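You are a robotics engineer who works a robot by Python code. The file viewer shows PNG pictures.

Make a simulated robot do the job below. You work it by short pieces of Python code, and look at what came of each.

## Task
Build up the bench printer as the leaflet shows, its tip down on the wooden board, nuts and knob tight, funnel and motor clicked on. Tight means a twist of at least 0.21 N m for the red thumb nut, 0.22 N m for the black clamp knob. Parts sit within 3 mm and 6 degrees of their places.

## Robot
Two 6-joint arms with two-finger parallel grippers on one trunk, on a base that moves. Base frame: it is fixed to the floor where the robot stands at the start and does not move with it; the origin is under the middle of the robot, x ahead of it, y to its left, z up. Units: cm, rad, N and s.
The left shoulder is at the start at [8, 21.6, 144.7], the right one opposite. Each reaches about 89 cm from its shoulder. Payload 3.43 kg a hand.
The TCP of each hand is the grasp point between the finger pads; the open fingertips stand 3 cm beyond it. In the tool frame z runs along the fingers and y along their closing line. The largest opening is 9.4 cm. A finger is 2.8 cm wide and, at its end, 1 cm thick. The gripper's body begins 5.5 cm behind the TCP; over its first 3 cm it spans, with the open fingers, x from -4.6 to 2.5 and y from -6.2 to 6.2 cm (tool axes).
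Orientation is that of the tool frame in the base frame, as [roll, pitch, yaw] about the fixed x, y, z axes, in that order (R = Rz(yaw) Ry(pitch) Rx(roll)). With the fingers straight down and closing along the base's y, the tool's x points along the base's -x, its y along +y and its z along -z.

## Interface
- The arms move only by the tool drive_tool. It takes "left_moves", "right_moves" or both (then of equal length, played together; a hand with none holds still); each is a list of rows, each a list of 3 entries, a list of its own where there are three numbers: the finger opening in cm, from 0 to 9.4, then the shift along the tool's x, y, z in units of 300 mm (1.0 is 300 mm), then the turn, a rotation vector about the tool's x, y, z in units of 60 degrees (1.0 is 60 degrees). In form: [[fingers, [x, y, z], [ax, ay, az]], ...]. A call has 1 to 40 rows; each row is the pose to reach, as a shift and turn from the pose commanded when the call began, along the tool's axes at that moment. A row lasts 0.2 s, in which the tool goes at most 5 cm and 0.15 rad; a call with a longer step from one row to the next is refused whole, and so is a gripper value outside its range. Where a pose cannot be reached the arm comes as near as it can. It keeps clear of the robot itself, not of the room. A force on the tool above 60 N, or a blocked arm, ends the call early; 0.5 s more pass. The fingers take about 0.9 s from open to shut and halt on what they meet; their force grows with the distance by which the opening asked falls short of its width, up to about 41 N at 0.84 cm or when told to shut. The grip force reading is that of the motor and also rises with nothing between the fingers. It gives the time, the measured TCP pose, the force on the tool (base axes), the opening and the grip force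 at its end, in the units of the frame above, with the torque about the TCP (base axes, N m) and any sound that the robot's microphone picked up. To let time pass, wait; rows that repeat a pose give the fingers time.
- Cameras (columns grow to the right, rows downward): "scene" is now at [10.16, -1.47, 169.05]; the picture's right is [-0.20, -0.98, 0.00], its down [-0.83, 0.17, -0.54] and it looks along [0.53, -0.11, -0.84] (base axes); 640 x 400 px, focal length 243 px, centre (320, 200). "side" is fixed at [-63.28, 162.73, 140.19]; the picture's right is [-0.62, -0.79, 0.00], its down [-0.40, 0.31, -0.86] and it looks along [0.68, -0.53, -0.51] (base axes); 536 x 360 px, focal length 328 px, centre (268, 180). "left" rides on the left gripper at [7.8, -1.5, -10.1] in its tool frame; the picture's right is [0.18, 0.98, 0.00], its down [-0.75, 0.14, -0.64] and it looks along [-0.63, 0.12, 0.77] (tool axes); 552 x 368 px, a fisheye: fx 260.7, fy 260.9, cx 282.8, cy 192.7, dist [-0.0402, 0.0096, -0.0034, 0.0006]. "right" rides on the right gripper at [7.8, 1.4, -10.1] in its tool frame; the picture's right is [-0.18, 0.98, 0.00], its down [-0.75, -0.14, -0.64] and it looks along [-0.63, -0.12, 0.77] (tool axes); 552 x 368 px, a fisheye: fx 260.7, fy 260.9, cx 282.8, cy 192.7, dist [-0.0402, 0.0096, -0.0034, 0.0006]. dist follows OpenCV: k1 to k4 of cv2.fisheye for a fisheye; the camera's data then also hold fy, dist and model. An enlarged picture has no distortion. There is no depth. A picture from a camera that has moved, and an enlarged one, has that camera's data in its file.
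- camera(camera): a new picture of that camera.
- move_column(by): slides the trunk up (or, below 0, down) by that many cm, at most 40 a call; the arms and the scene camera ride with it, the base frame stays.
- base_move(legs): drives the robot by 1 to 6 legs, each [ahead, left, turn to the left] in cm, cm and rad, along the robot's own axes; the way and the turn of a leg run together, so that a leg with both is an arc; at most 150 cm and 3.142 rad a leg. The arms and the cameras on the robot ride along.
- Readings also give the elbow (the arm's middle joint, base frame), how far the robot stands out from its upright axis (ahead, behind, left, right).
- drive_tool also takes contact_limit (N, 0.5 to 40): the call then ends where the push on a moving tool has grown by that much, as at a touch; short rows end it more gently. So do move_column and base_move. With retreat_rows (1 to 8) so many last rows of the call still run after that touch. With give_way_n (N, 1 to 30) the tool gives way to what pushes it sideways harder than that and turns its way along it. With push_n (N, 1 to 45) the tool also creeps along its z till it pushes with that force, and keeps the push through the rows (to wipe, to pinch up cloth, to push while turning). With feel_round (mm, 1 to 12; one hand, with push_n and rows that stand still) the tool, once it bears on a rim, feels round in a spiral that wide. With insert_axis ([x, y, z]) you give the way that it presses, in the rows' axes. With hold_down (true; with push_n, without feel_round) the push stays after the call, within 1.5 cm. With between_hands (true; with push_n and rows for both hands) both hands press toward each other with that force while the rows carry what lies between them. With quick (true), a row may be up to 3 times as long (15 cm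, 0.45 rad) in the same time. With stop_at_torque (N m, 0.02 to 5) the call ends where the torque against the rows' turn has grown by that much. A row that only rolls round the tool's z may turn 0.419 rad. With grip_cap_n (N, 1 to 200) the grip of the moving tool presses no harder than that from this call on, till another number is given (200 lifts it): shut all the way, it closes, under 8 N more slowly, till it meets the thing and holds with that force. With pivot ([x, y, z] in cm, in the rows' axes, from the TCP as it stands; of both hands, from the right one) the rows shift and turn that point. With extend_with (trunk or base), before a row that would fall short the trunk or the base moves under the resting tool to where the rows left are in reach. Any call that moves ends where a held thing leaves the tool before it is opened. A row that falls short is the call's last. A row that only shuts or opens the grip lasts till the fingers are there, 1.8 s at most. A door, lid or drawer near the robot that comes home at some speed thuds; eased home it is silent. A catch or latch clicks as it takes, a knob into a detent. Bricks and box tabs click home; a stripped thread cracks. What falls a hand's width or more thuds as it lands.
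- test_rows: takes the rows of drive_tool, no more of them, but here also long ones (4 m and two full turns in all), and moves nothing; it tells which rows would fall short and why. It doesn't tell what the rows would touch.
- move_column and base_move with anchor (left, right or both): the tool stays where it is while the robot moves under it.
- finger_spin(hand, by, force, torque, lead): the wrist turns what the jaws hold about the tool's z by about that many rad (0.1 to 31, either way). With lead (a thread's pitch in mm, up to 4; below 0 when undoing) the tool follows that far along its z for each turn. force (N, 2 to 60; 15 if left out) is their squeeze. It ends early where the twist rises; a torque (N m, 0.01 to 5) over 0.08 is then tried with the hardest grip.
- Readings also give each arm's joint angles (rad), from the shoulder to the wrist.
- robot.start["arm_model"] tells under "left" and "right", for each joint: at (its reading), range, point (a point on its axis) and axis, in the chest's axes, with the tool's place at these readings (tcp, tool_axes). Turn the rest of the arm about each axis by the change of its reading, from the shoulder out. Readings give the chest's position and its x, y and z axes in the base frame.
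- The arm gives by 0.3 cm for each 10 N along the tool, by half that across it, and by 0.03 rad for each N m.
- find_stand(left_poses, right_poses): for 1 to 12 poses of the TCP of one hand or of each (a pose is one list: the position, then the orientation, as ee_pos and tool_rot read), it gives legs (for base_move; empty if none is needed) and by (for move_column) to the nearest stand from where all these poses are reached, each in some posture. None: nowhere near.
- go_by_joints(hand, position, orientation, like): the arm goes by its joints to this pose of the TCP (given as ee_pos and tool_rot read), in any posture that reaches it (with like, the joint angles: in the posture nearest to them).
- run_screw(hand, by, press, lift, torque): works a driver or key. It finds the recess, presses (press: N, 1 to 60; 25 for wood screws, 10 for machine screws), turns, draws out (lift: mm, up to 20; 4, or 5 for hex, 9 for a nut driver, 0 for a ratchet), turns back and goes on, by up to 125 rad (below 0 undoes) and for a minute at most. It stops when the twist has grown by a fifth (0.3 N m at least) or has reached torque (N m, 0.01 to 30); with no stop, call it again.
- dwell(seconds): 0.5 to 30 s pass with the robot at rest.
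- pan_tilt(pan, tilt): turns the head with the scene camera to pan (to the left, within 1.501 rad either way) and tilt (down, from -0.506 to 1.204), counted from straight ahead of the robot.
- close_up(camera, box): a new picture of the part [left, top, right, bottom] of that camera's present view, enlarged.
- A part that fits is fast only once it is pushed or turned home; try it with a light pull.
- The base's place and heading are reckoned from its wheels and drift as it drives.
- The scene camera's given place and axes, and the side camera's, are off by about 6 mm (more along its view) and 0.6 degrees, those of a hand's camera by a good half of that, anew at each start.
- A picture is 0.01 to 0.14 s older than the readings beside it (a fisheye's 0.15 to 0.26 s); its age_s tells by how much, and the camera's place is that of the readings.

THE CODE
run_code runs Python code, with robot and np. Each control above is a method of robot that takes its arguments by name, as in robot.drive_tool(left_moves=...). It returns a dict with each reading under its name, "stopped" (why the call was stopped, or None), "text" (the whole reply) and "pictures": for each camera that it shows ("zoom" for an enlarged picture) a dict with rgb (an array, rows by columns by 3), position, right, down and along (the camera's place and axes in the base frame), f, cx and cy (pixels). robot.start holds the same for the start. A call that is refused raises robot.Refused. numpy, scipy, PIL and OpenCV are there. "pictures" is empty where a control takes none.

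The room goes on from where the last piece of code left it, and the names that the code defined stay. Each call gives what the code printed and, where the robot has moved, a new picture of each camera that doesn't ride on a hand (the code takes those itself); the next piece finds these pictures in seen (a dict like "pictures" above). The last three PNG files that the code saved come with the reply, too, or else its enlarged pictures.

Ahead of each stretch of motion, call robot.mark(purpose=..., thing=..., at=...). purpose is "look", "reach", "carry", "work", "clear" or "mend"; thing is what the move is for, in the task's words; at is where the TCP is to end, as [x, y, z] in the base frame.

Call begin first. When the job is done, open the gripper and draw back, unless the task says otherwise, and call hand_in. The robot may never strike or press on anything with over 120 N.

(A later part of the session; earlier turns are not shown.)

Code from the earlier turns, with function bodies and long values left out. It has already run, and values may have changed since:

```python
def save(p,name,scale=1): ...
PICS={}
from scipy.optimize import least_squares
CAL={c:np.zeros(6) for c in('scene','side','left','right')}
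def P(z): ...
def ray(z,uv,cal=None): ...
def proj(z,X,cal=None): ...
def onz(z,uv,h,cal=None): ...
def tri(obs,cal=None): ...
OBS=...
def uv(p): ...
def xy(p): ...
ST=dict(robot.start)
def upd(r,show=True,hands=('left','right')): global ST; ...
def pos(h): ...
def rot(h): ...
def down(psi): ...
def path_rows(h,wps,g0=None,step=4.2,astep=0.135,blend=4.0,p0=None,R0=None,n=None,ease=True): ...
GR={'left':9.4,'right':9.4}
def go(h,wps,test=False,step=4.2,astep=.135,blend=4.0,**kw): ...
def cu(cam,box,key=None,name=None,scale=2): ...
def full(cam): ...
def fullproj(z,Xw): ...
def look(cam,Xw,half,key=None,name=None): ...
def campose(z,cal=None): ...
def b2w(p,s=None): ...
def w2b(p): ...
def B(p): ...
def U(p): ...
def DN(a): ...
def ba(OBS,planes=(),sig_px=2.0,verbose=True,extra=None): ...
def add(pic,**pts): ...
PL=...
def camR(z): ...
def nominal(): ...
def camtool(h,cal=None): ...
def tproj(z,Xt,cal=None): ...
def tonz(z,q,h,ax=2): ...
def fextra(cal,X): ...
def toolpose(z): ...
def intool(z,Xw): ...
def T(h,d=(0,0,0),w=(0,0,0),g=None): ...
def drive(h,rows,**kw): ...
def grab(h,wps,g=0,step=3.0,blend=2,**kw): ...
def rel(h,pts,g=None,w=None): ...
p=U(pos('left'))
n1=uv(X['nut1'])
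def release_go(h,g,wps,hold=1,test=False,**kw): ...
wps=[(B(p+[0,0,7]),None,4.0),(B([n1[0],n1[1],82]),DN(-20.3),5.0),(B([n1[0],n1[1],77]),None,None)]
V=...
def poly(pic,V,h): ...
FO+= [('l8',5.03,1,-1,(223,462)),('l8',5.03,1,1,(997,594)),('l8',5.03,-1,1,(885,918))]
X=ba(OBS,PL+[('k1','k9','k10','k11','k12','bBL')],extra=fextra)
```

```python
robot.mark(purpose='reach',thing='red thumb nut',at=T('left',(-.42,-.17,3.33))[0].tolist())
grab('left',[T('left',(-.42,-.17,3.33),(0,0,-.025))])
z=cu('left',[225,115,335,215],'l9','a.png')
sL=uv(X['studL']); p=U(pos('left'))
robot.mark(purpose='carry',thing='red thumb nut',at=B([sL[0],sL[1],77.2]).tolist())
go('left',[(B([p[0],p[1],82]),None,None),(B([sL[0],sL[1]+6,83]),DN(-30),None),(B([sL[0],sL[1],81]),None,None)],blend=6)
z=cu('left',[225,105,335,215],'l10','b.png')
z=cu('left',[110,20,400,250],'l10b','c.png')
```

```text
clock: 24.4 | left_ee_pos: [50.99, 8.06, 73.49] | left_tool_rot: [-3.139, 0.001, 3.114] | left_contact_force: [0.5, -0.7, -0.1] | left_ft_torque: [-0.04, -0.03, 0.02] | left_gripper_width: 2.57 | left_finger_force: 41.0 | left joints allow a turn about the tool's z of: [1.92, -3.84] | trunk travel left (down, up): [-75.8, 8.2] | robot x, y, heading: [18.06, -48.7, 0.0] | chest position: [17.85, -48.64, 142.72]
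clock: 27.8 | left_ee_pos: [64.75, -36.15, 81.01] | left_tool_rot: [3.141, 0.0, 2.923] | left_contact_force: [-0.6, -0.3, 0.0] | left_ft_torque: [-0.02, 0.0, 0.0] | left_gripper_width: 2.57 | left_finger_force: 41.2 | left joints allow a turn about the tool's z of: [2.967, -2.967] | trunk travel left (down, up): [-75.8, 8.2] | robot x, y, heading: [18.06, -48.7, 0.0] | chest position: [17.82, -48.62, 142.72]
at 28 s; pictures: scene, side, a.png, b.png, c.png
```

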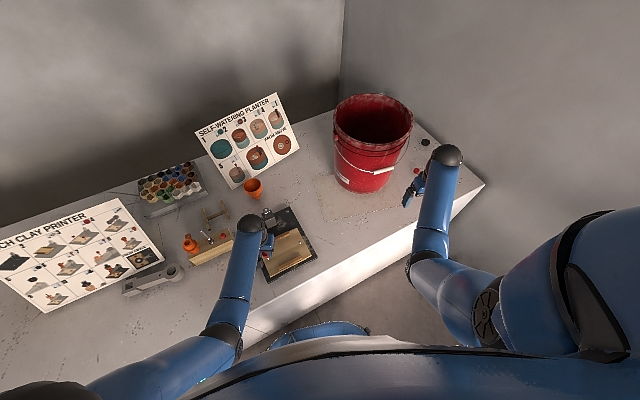

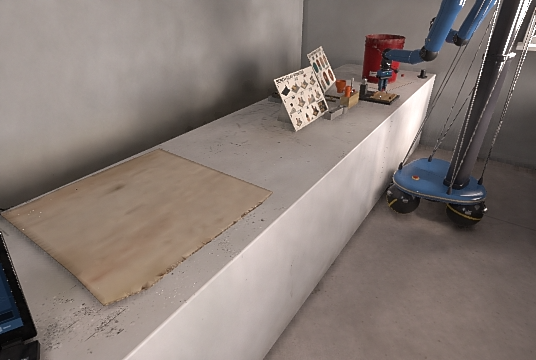

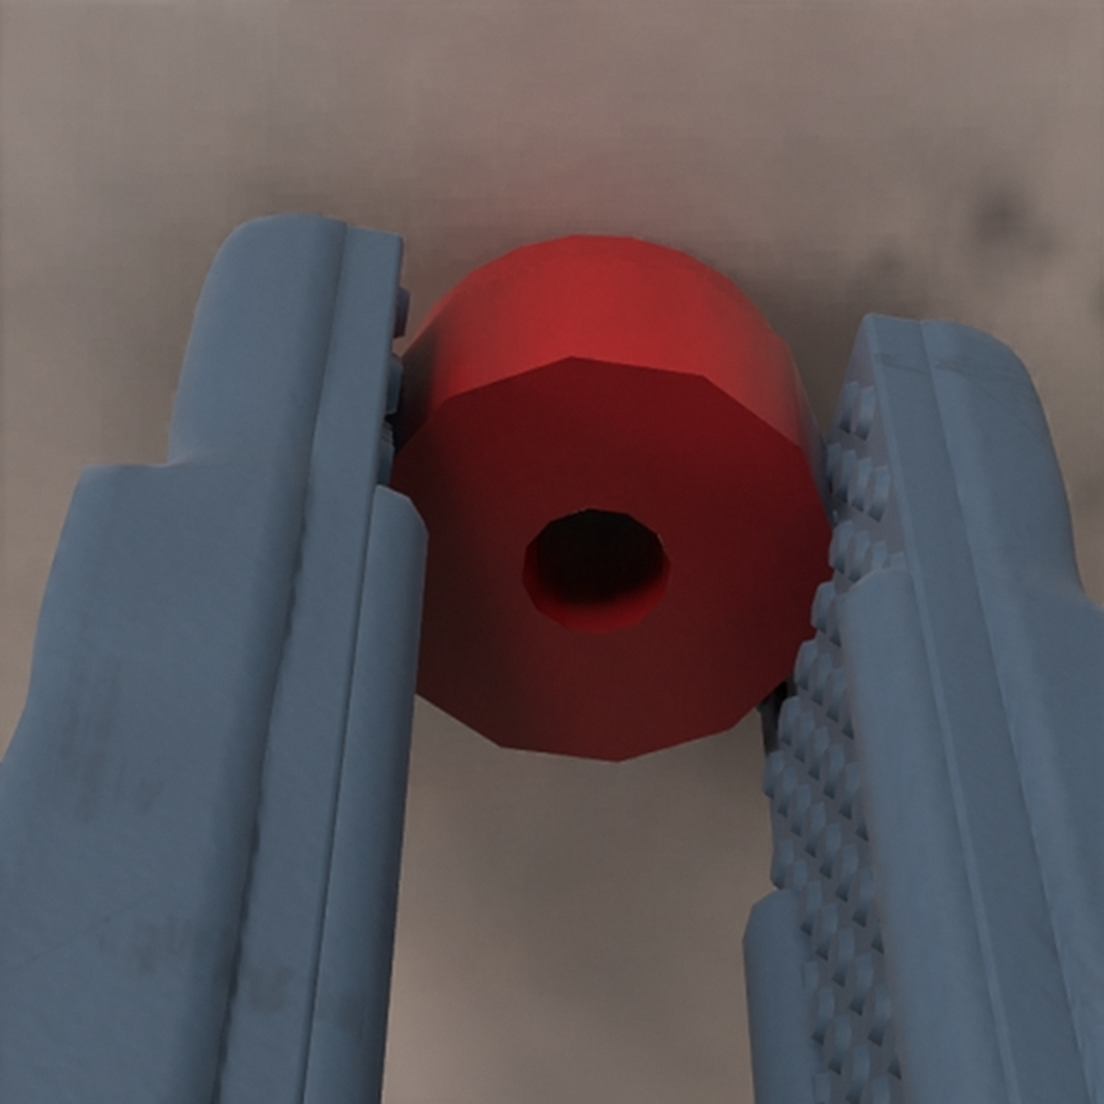

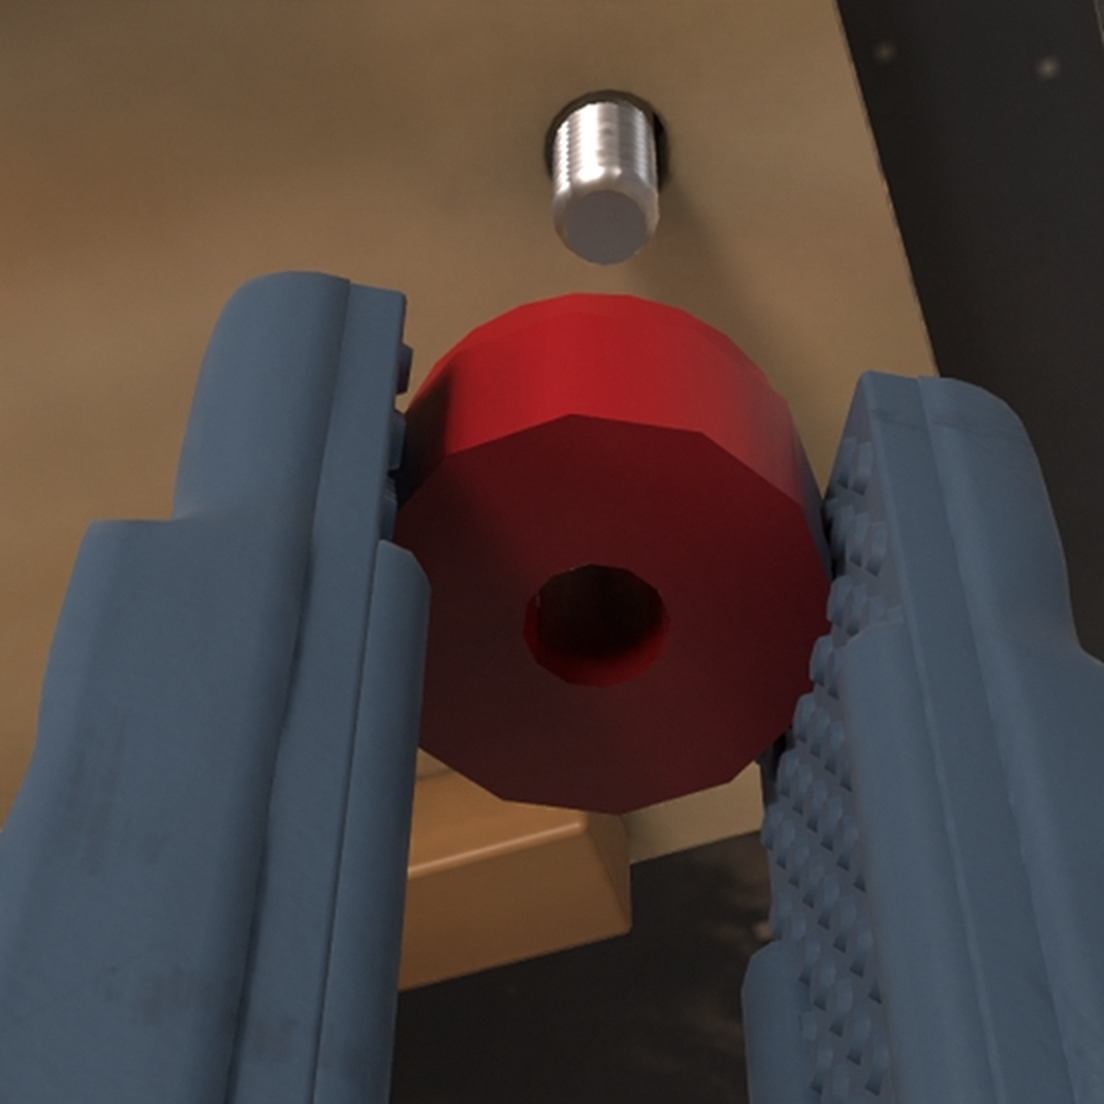

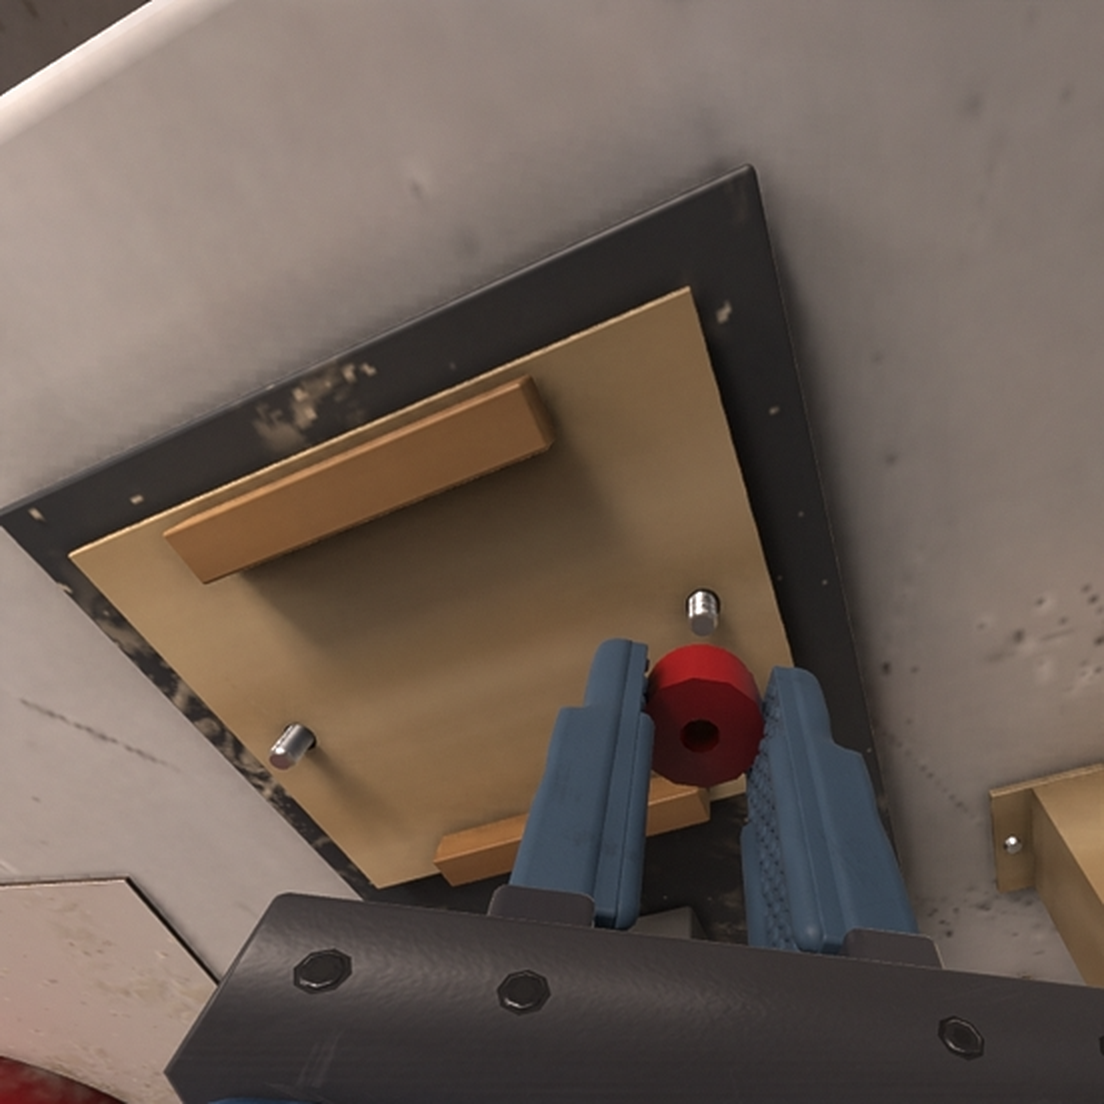

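```python
nominal()
PL+=[('k1','k9','k10','k11','k12','bBL')]
add('l10',studL=(605,227)); add('l10b',studL=(704,623),studR=(280,759),bFL=(753,167),k9=(724,313),k10=(774,410),k3=(137,499),mat=(129,879))
FO+=[('l10',2.57,1,-1,(407,292)),('l10',2.57,1,1,(864,370))]
X=ba(OBS,PL,extra=fextra)
s=intool('l10',X['studL']); print(s,uv(X['studL']),tonz('l10',(605,227),s[2]))
def circ(Q):
    Q=np.array(Q); A=np.c_[2*Q[:,:2],np.ones(len(Q))]; c=np.linalg.lstsq(A,(Q[:,:2]**2).sum(1),rcond=None)[0]; return np.r_[c[:2],Q[:,2].mean()],round(2*np.sqrt(c[2]+c[0]**2+c[1]**2),3)
V=[(446,455),(571,414),(701,432),(798,502),(731,781),(621,814),(502,799)]
for h in(1.7,1.8,1.9): print(circ([tonz('l10',q,h) for q in V]),tonz('l10',(596,625),h))
print(toolpose('l10')[1].as_euler('xyz'))
z=look('left',X['studL']-[0,0,.6],1.2,'l10c','a.png')
```

```text
cost 45.1 333
scene [-0.24  -0.419  0.154] [0.028 0.071 0.264] sd [0.172 0.225 0.159]
side [ 0.22  -0.29  -0.283] [-0.107 -0.112  0.285] sd [0.282 0.28  0.414]
left [-0.063 -0.143 -0.282] [-0.056 -0.051  0.036] sd [0.026 0.029 0.033]
right [ 0.181 -0.142  0.405] [-0.049  0.117  0.179] sd [0.15  0.144 0.154]
('st', 1) [ 0.329 -0.337  0.007] [ 0.    -0.003  0.072] sd [0.129 0.132 0.03 ]
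('v', 'left', 27.8) [ 0.044  0.013 -0.047] [-0.006 -0.006  0.013] sd [0.053 0.051 0.064]
[0.129 0.082 7.094] [ 51.241 -54.13   73.886] [0.118 0.079 7.094]
(array([ 0.144, -0.017,  1.7  ]), np.float64(2.8)) [ 0.153 -0.02   1.7  ]
(array([ 0.078, -0.004,  1.8  ]), np.float64(2.824)) [ 0.087 -0.007  1.8  ]
(array([0.012, 0.009, 1.9  ]), np.float64(2.847)) [0.021 0.006 1.9  ]
[-3.14   0.     2.925]
at 28 s; pictures: a.png
```

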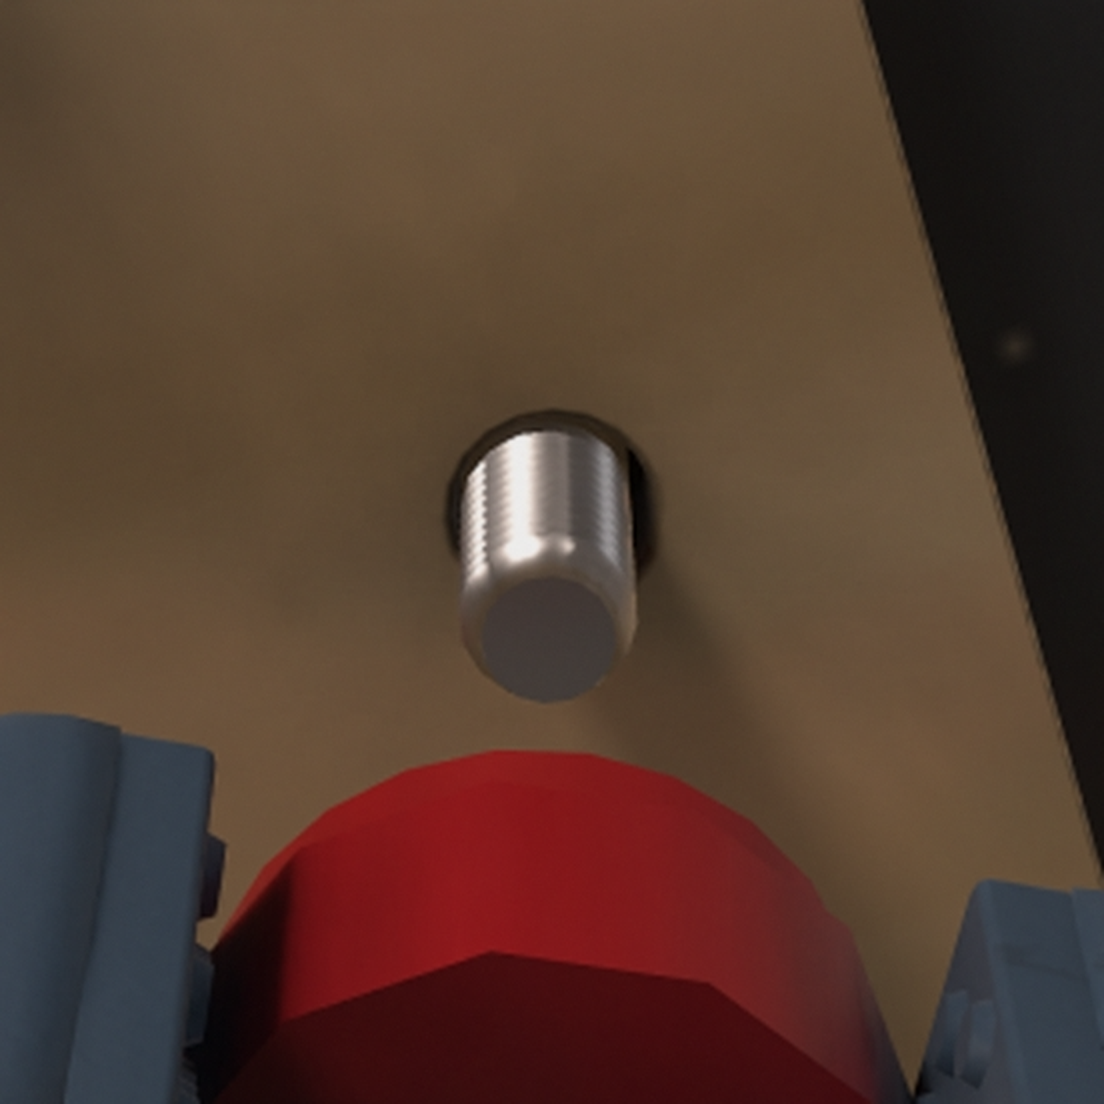

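```python
robot.mark(purpose='carry',thing='red thumb nut',at=T('left',(.05,.08,4.3))[0].tolist())
r=drive('left',rel('left',[(.05,.08,d) for d in (1.0,2.2,3.2,3.5,3.7,3.9,4.1,4.3,4.5,4.7,4.9,5.1)]),contact_limit=5)
z=cu('left',[225,105,335,215],'l11','a.png')
z=look('side',X['studL'],8,'d9','b.png')
z=cu('left',[110,20,400,250],'l11b','c.png')
```

```text
clock: 30.3 | left_ee_pos: [64.98, -36.09, 77.37] | left_tool_rot: [-3.14, 0.0, 2.921] | left_contact_force: [0.0, -1.1, 0.4] | left_ft_torque: [0.02, 0.03, 0.0] | left_gripper_width: 2.57 | left_finger_force: 41.4 | left joints allow a turn about the tool's z of: [2.967, -2.967] | trunk travel left (down, up): [-75.8, 8.2] | robot x, y, heading: [18.06, -48.71, 0.0] | chest position: [17.85, -48.67, 142.72] | stopped in row 6 (left hand): the force on the tool changed by as much as was asked; the commanded pose now lies on the row's line, as far along as the tool got
at 30 s; pictures: scene, side, a.png, b.png, c.png
```

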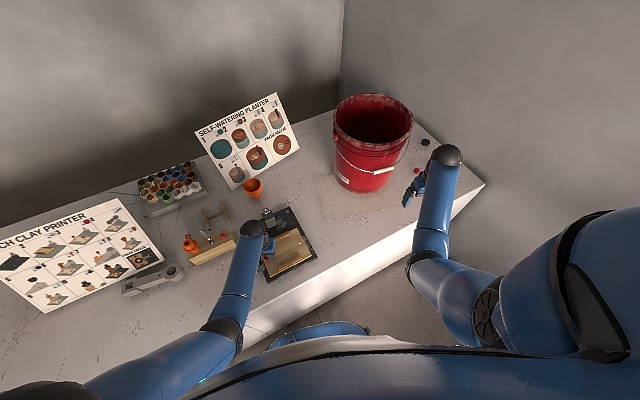

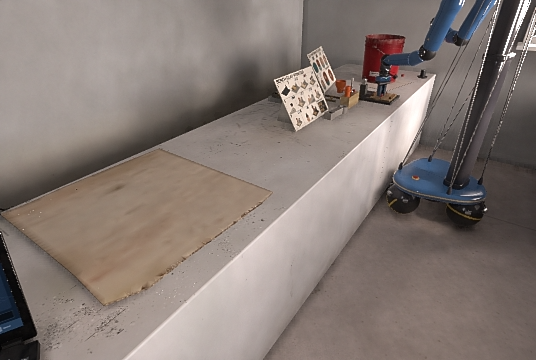

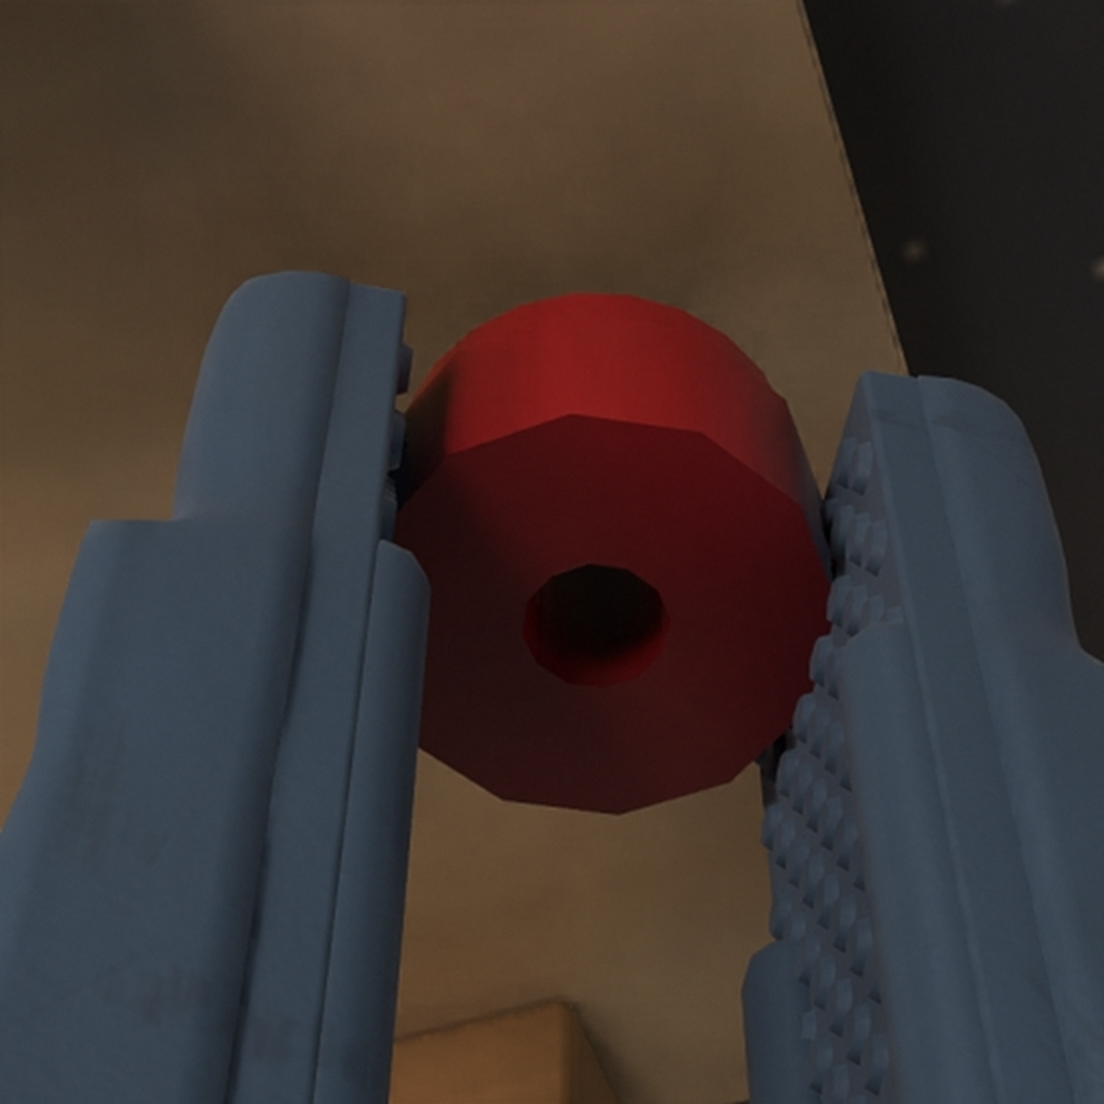

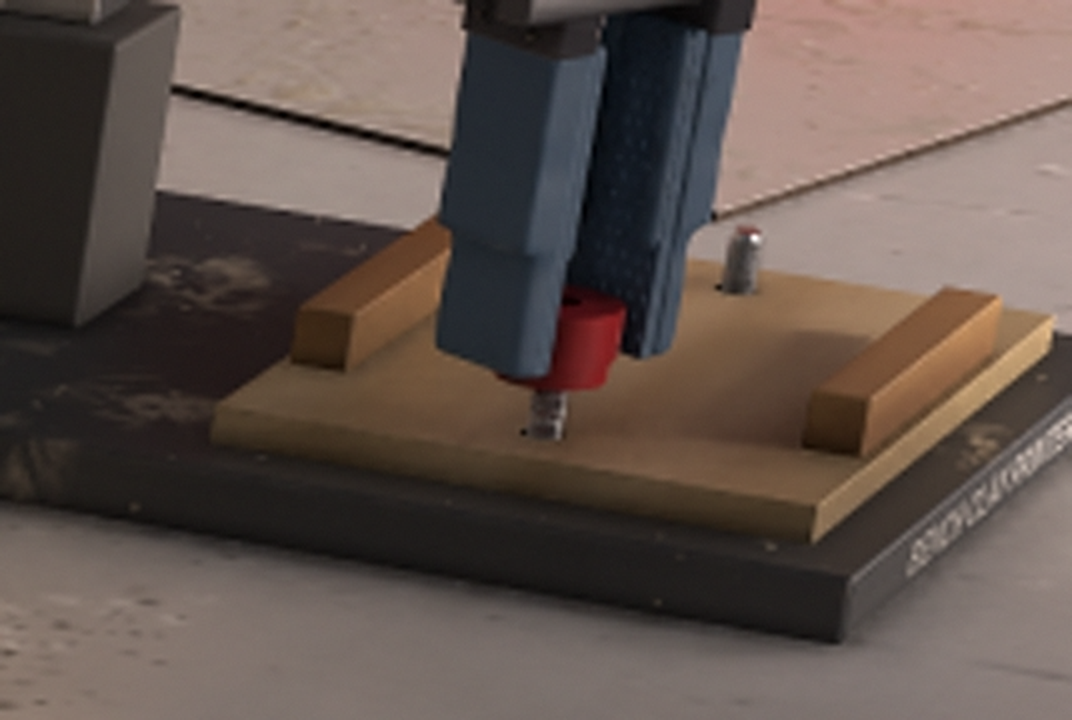

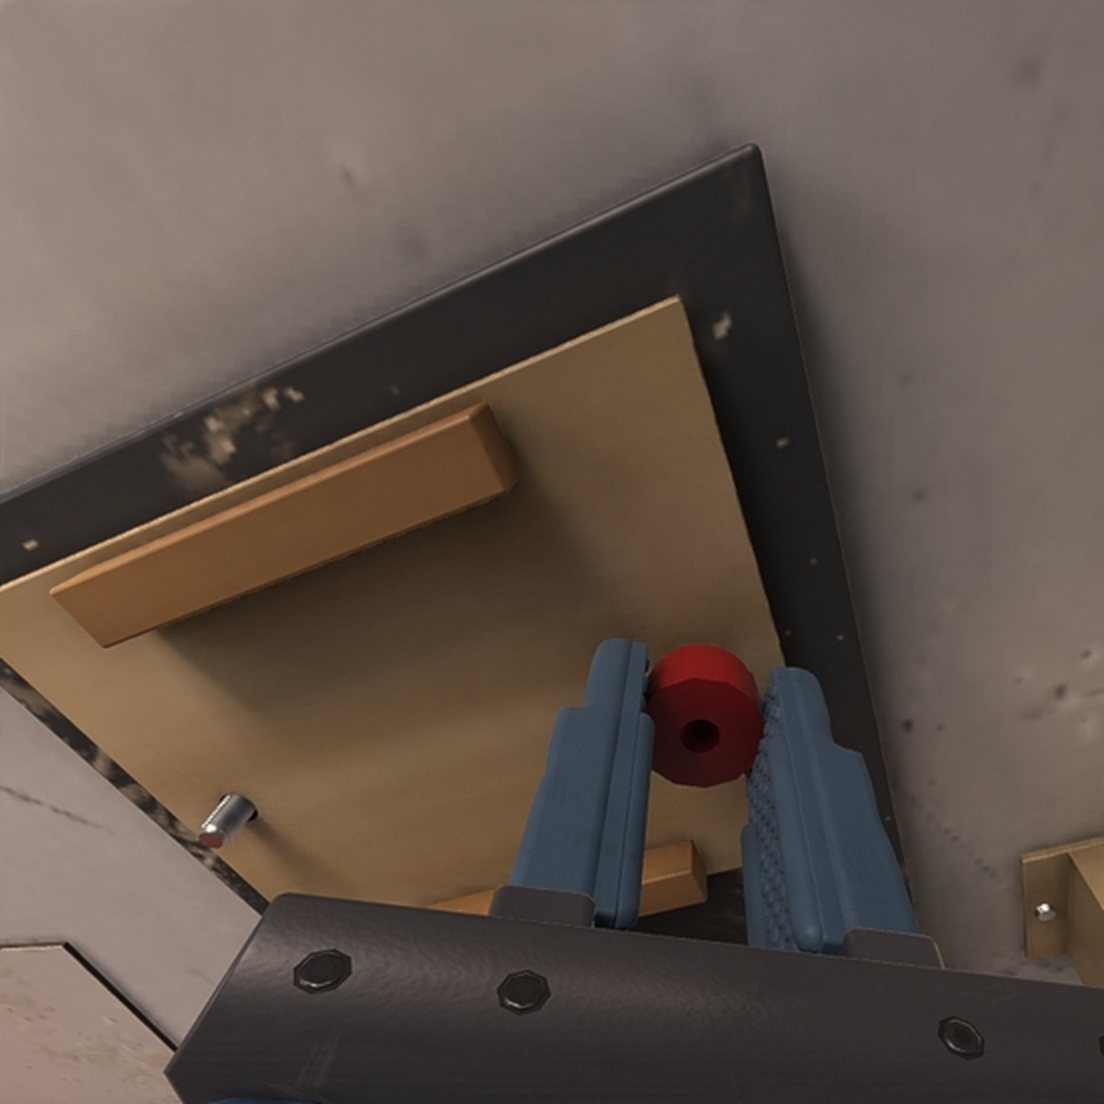

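```python
def pnp(pic,obs,show=True):
    """pose of one hand view from known points; sets the view's correction"""
    nominal(); z=PICS[pic]; key=('v',z['cam'],z['t']); CAL.setdefault(key,np.zeros(6))
    W=np.array([X[k] for k in obs]); q=np.array(list(obs.values()),float)
    def res(e):
        cal=dict(CAL); cal[key]=e; return np.r_[((proj(z,W,cal)-q)/1.5).ravel(),e[:3]/.15,e[3:]/.0015]
    s=least_squares(res,np.zeros(6),x_scale=[.1]*3+[.001]*3); CAL[key]=s.x
    if show: print('view',s.x[:3],np.degrees(s.x[3:]),'res',np.round(s.fun[:-6]*1.5,1))
pnp('l11b',dict(studR=(211,840),bFL=(759,147),k9=(722,326),k10=(783,442),k3=(30,545),mat=(66,943)))
print(intool('l11b',X['studL']))
```

```text
view [-0.031  0.047 -0.055] [-0.016 -0.014  0.03 ] res [ 1.3 -1.2 -1.4 -1.5  0.7  1.2  0.2  0.6  0.5 -0.1 -1.   1.5]
[ 0.143 -0.057  3.407]
at 30 s; pictures: none, as the robot has not moved
```

```python
def roll_rows(h,angs,g=None): return rel(h,[(0,0,0,0,0,a) for a in angs],g=g)
robot.mark(purpose='work',thing='red thumb nut',at=(pos('left')-[0,0,1.5]).tolist())
angs=list(np.linspace(0,-2.4,7)[1:])+list(np.linspace(-2.4,2.8,14)[1:])
try:
    r=drive('left',roll_rows('left',angs),push_n=4,pivot=[.09,0,0])
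except robot.Refused as e:
    print('refused',e)
z=cu('left',[225,105,335,215],'l12','a.png')
z=look('side',X['studL'],8,'d10','b.png')
```

```text
clock: 35.5 | left_ee_pos: [64.78, -36.15, 76.37] | left_tool_rot: [-3.141, 0.002, 0.124] | left_contact_force: [-1.3, -2.2, 3.2] | left_ft_torque: [0.03, 0.01, 0.0] | left_gripper_width: 2.58 | left_finger_force: 41.3 | left joints allow a turn about the tool's z of: [0.175, -5.76] | trunk travel left (down, up): [-75.8, 8.2] | robot x, y, heading: [18.06, -48.7, 0.0] | chest position: [17.8, -48.69, 142.72]
at 35 s; pictures: scene, side, a.png, b.png
```

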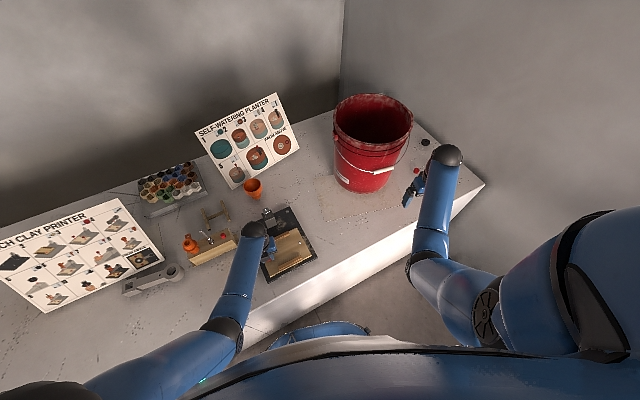

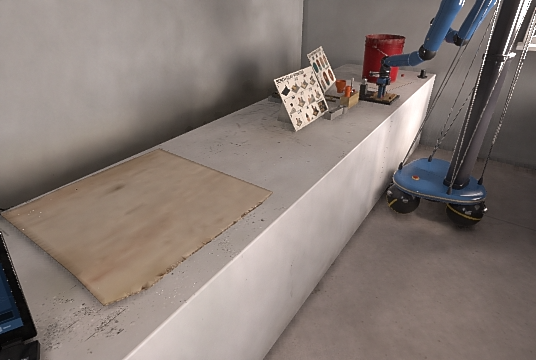

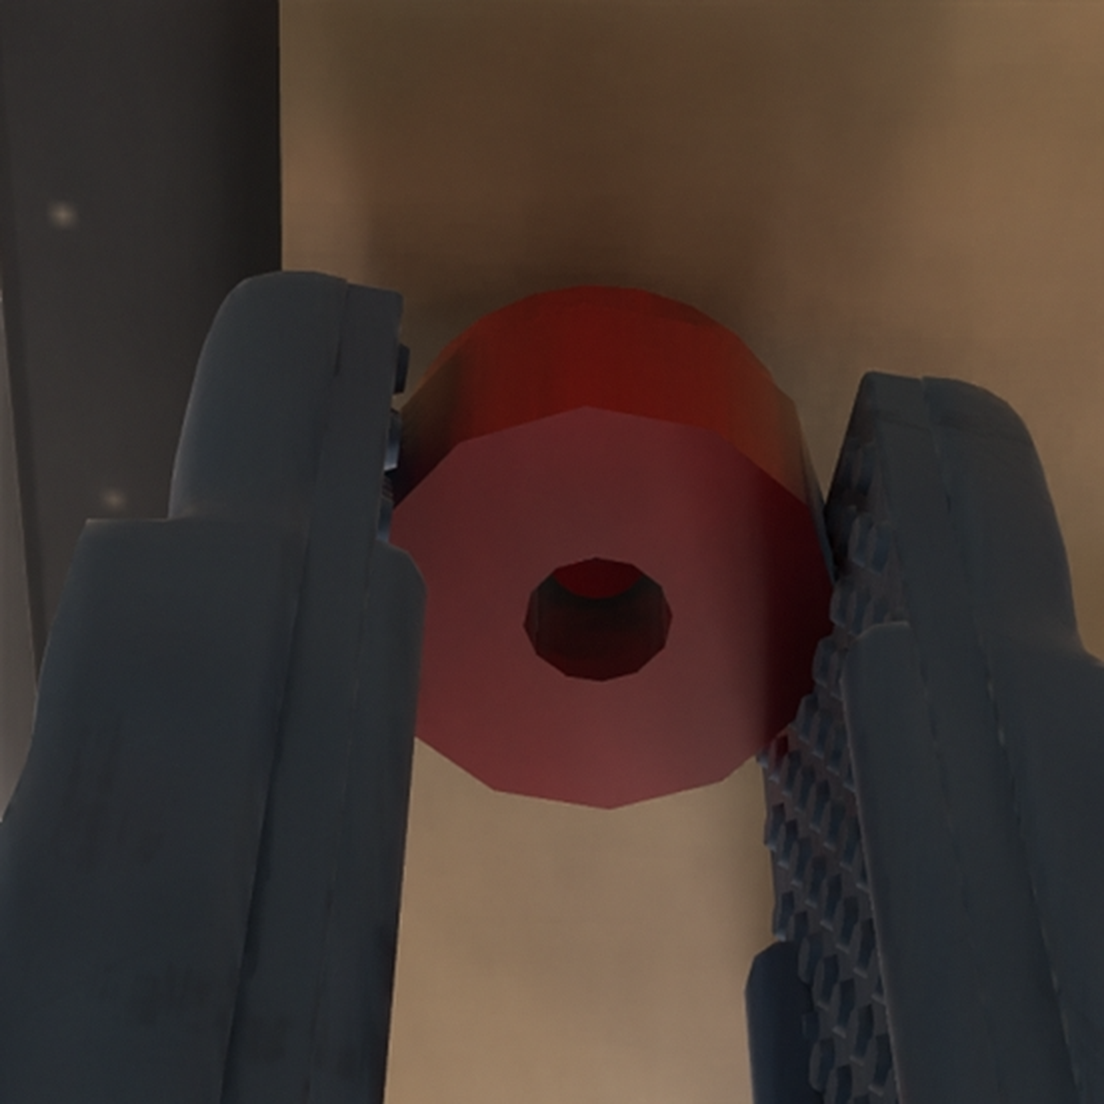

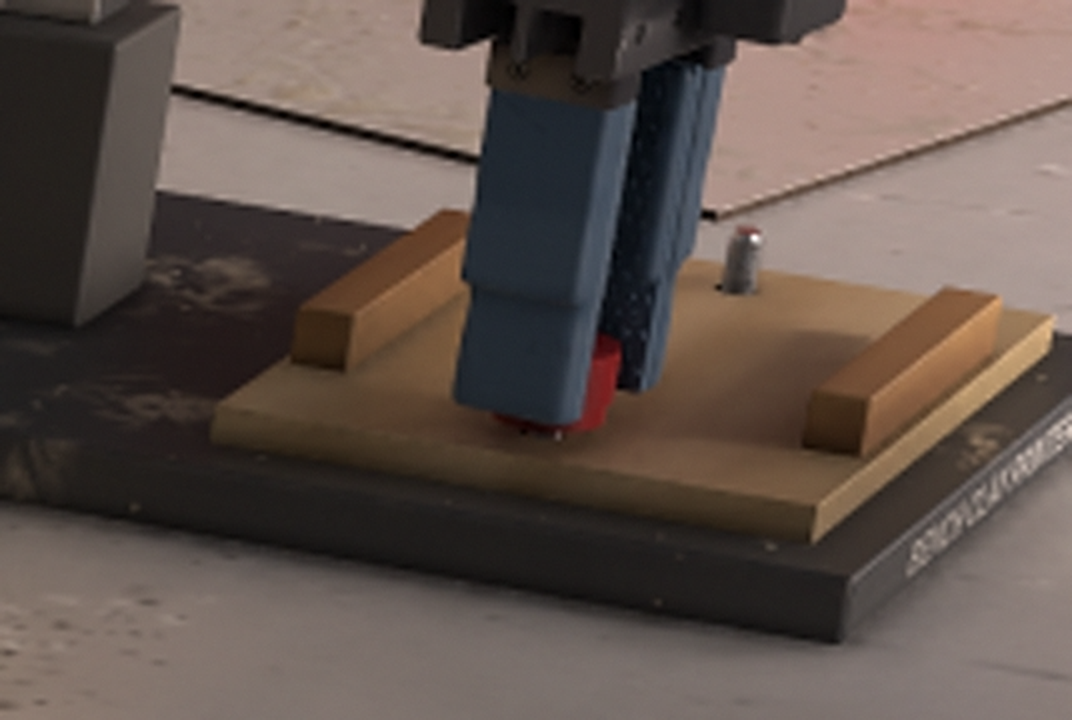

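```python
robot.mark(purpose='work',thing='red thumb nut',at=(pos('left')-[0,0,.45]).tolist())
r=upd(robot.finger_spin(hand='left',by=31,force=15,torque=0.33,lead=1.25),hands=('left',))
z=cu('left',[225,105,335,215],'l13','a.png')
z=look('side',X['studL'],8,'d11','b.png')
```

```text
clock: 102.3 | left_ee_pos: [64.84, -36.17, 76.0] | left_tool_rot: [-3.139, 0.012, 2.315] | left_contact_force: [-0.4, -0.7, 0.7] | left_mean force: [-0.22, 0.25, 0.79] | left_ft_torque: [0.0, -0.03, 0.01] | left_gripper_width: 4.15 | left_finger_force: 0.0 | trunk travel left (down, up): [-75.8, 8.2] | robot x, y, heading: [18.06, -48.7, 0.0] | chest position: [17.87, -48.65, 142.72] | fingers rolled: 20.717 | strokes: 10 | stopped: the twist at the wrist rose to the torque asked for
at 102 s; pictures: scene, side, a.png, b.png
```

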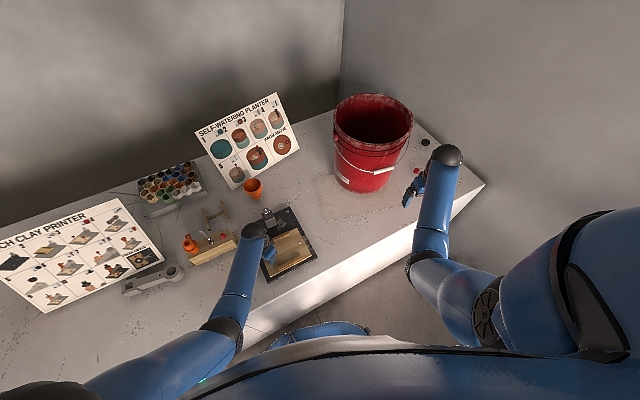

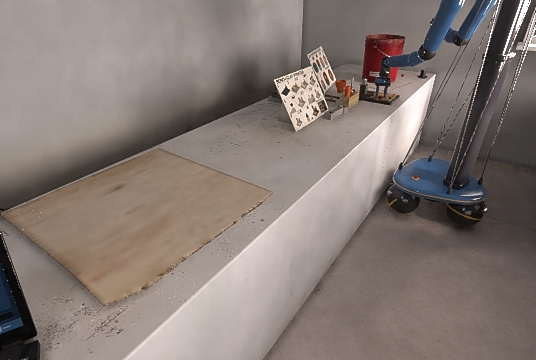

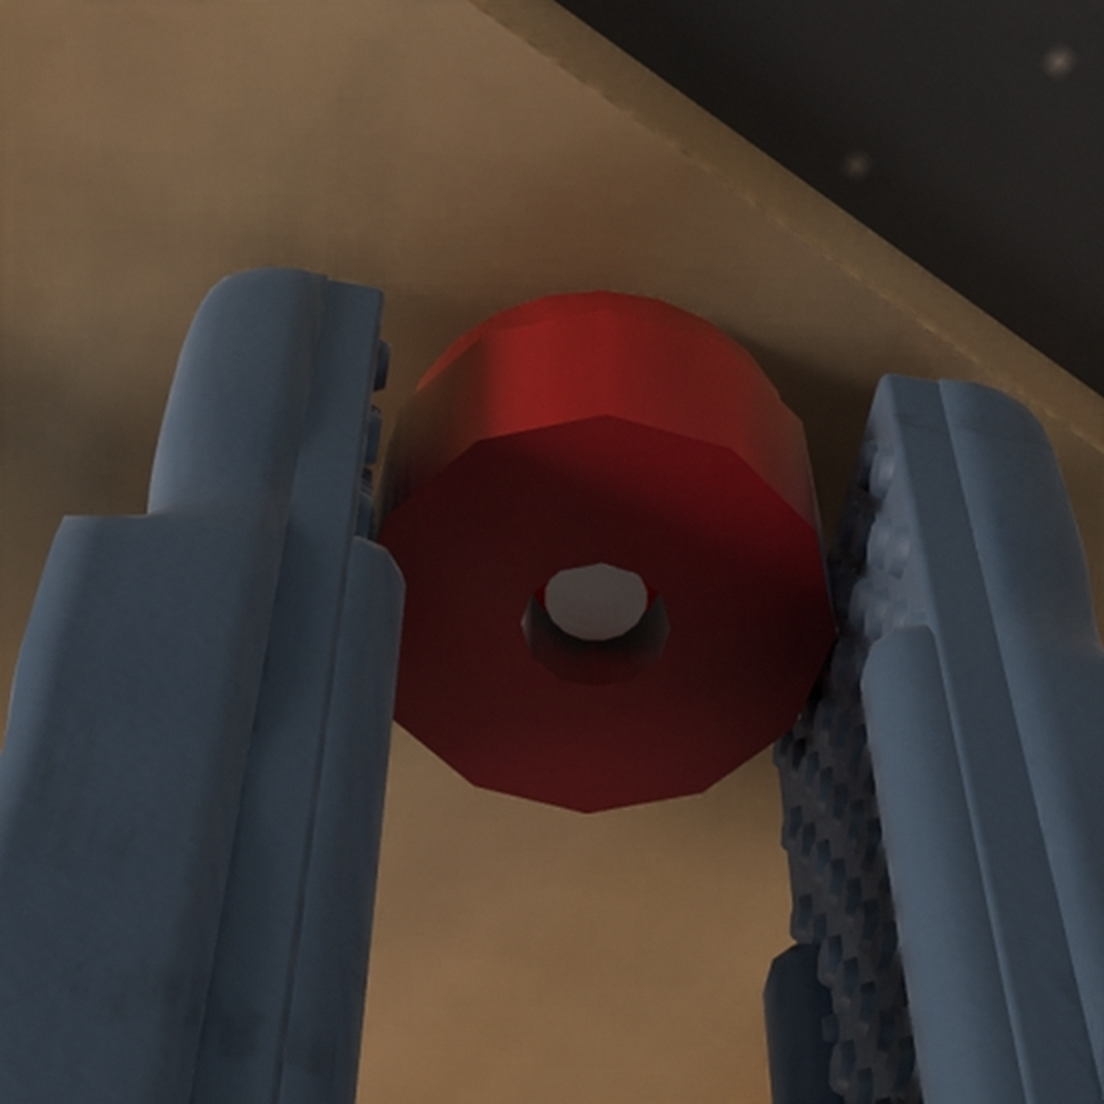

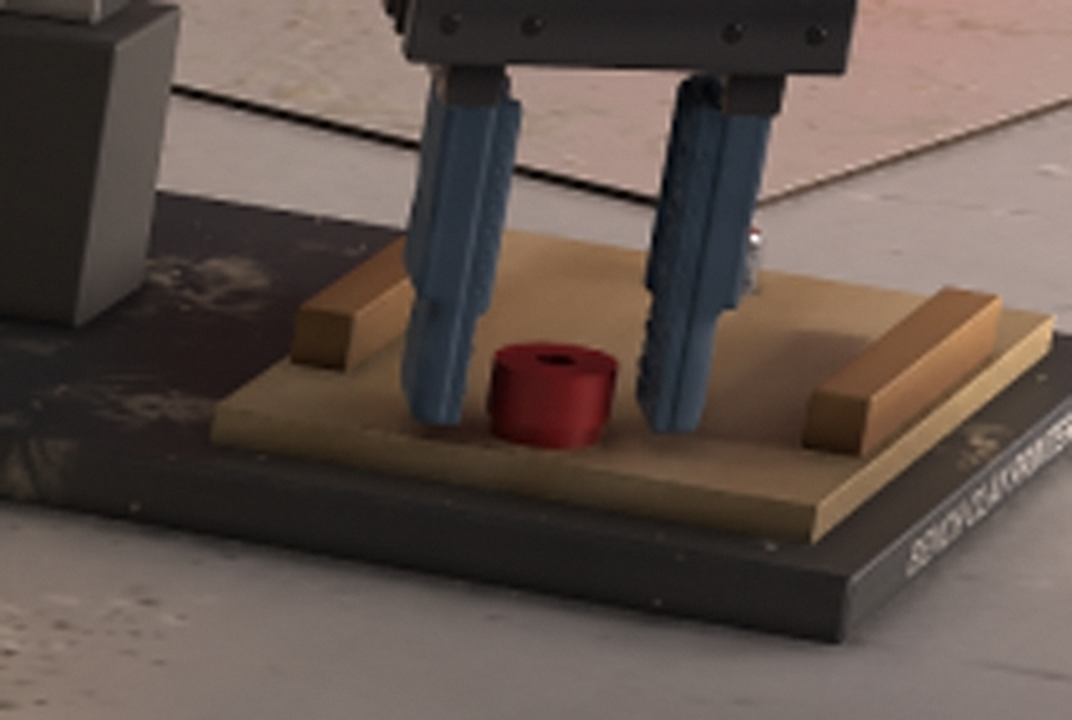

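```python
GR['left']=4.15
print('handle',[uv(tri(o)[0]) for o in [{'sA':(151,412),'s4':(396,597)},{'sA':(352,360),'s4':(533,562)}]])
for h in(104,106,107,108):
    print(h,circ([uv(onz('s4',q,h)) for q in [(125,205),(200,97),(380,52),(560,102),(671,255),(600,372),(430,414),(230,358)]]),circ([uv(onz('S0',q,h)) for q in [(851,155),(992,175),(900,124),(935,203),(960,139),(875,186)]]))
print('wall',uv(onz('s4',(1164,672),70.0)),uv(onz('s4',(460,40),70.0)))
print(uv(b2w(np.r_[ST['robot x, y, heading'][:2],0])), ST['stands out'])
z=look('scene',X['knob'],6,'s8','a.png')
z=look('scene',xy([53,-61,73]),15,'s9','b.png')
```

```text
handle [array([  57.106, -105.654,   89.764]), array([  54.976, -113.992,   90.421])]
104 (array([  71.901, -113.085,  104.   ]), np.float64(31.064)) (array([  71.816, -113.031,  104.   ]), np.float64(31.361))
106 (array([  70.081, -111.343,  106.   ]), np.float64(30.111)) (array([  69.909, -109.694,  106.   ]), np.float64(30.397))
107 (array([  69.17 , -110.472,  107.   ]), np.float64(29.635)) (array([  68.956, -108.026,  107.   ]), np.float64(29.916))
108 (array([  68.26, -109.6 ,  108.  ]), np.float64(29.158)) (array([  68.002, -106.358,  108.   ]), np.float64(29.434))
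wall [  35.846 -162.479   70.   ] [ 120.887 -163.      70.   ]
[  2.883 -52.292   0.007] [54.0, 41.0, 33.7, 51.2]
at 102 s; pictures: a.png, b.png
```

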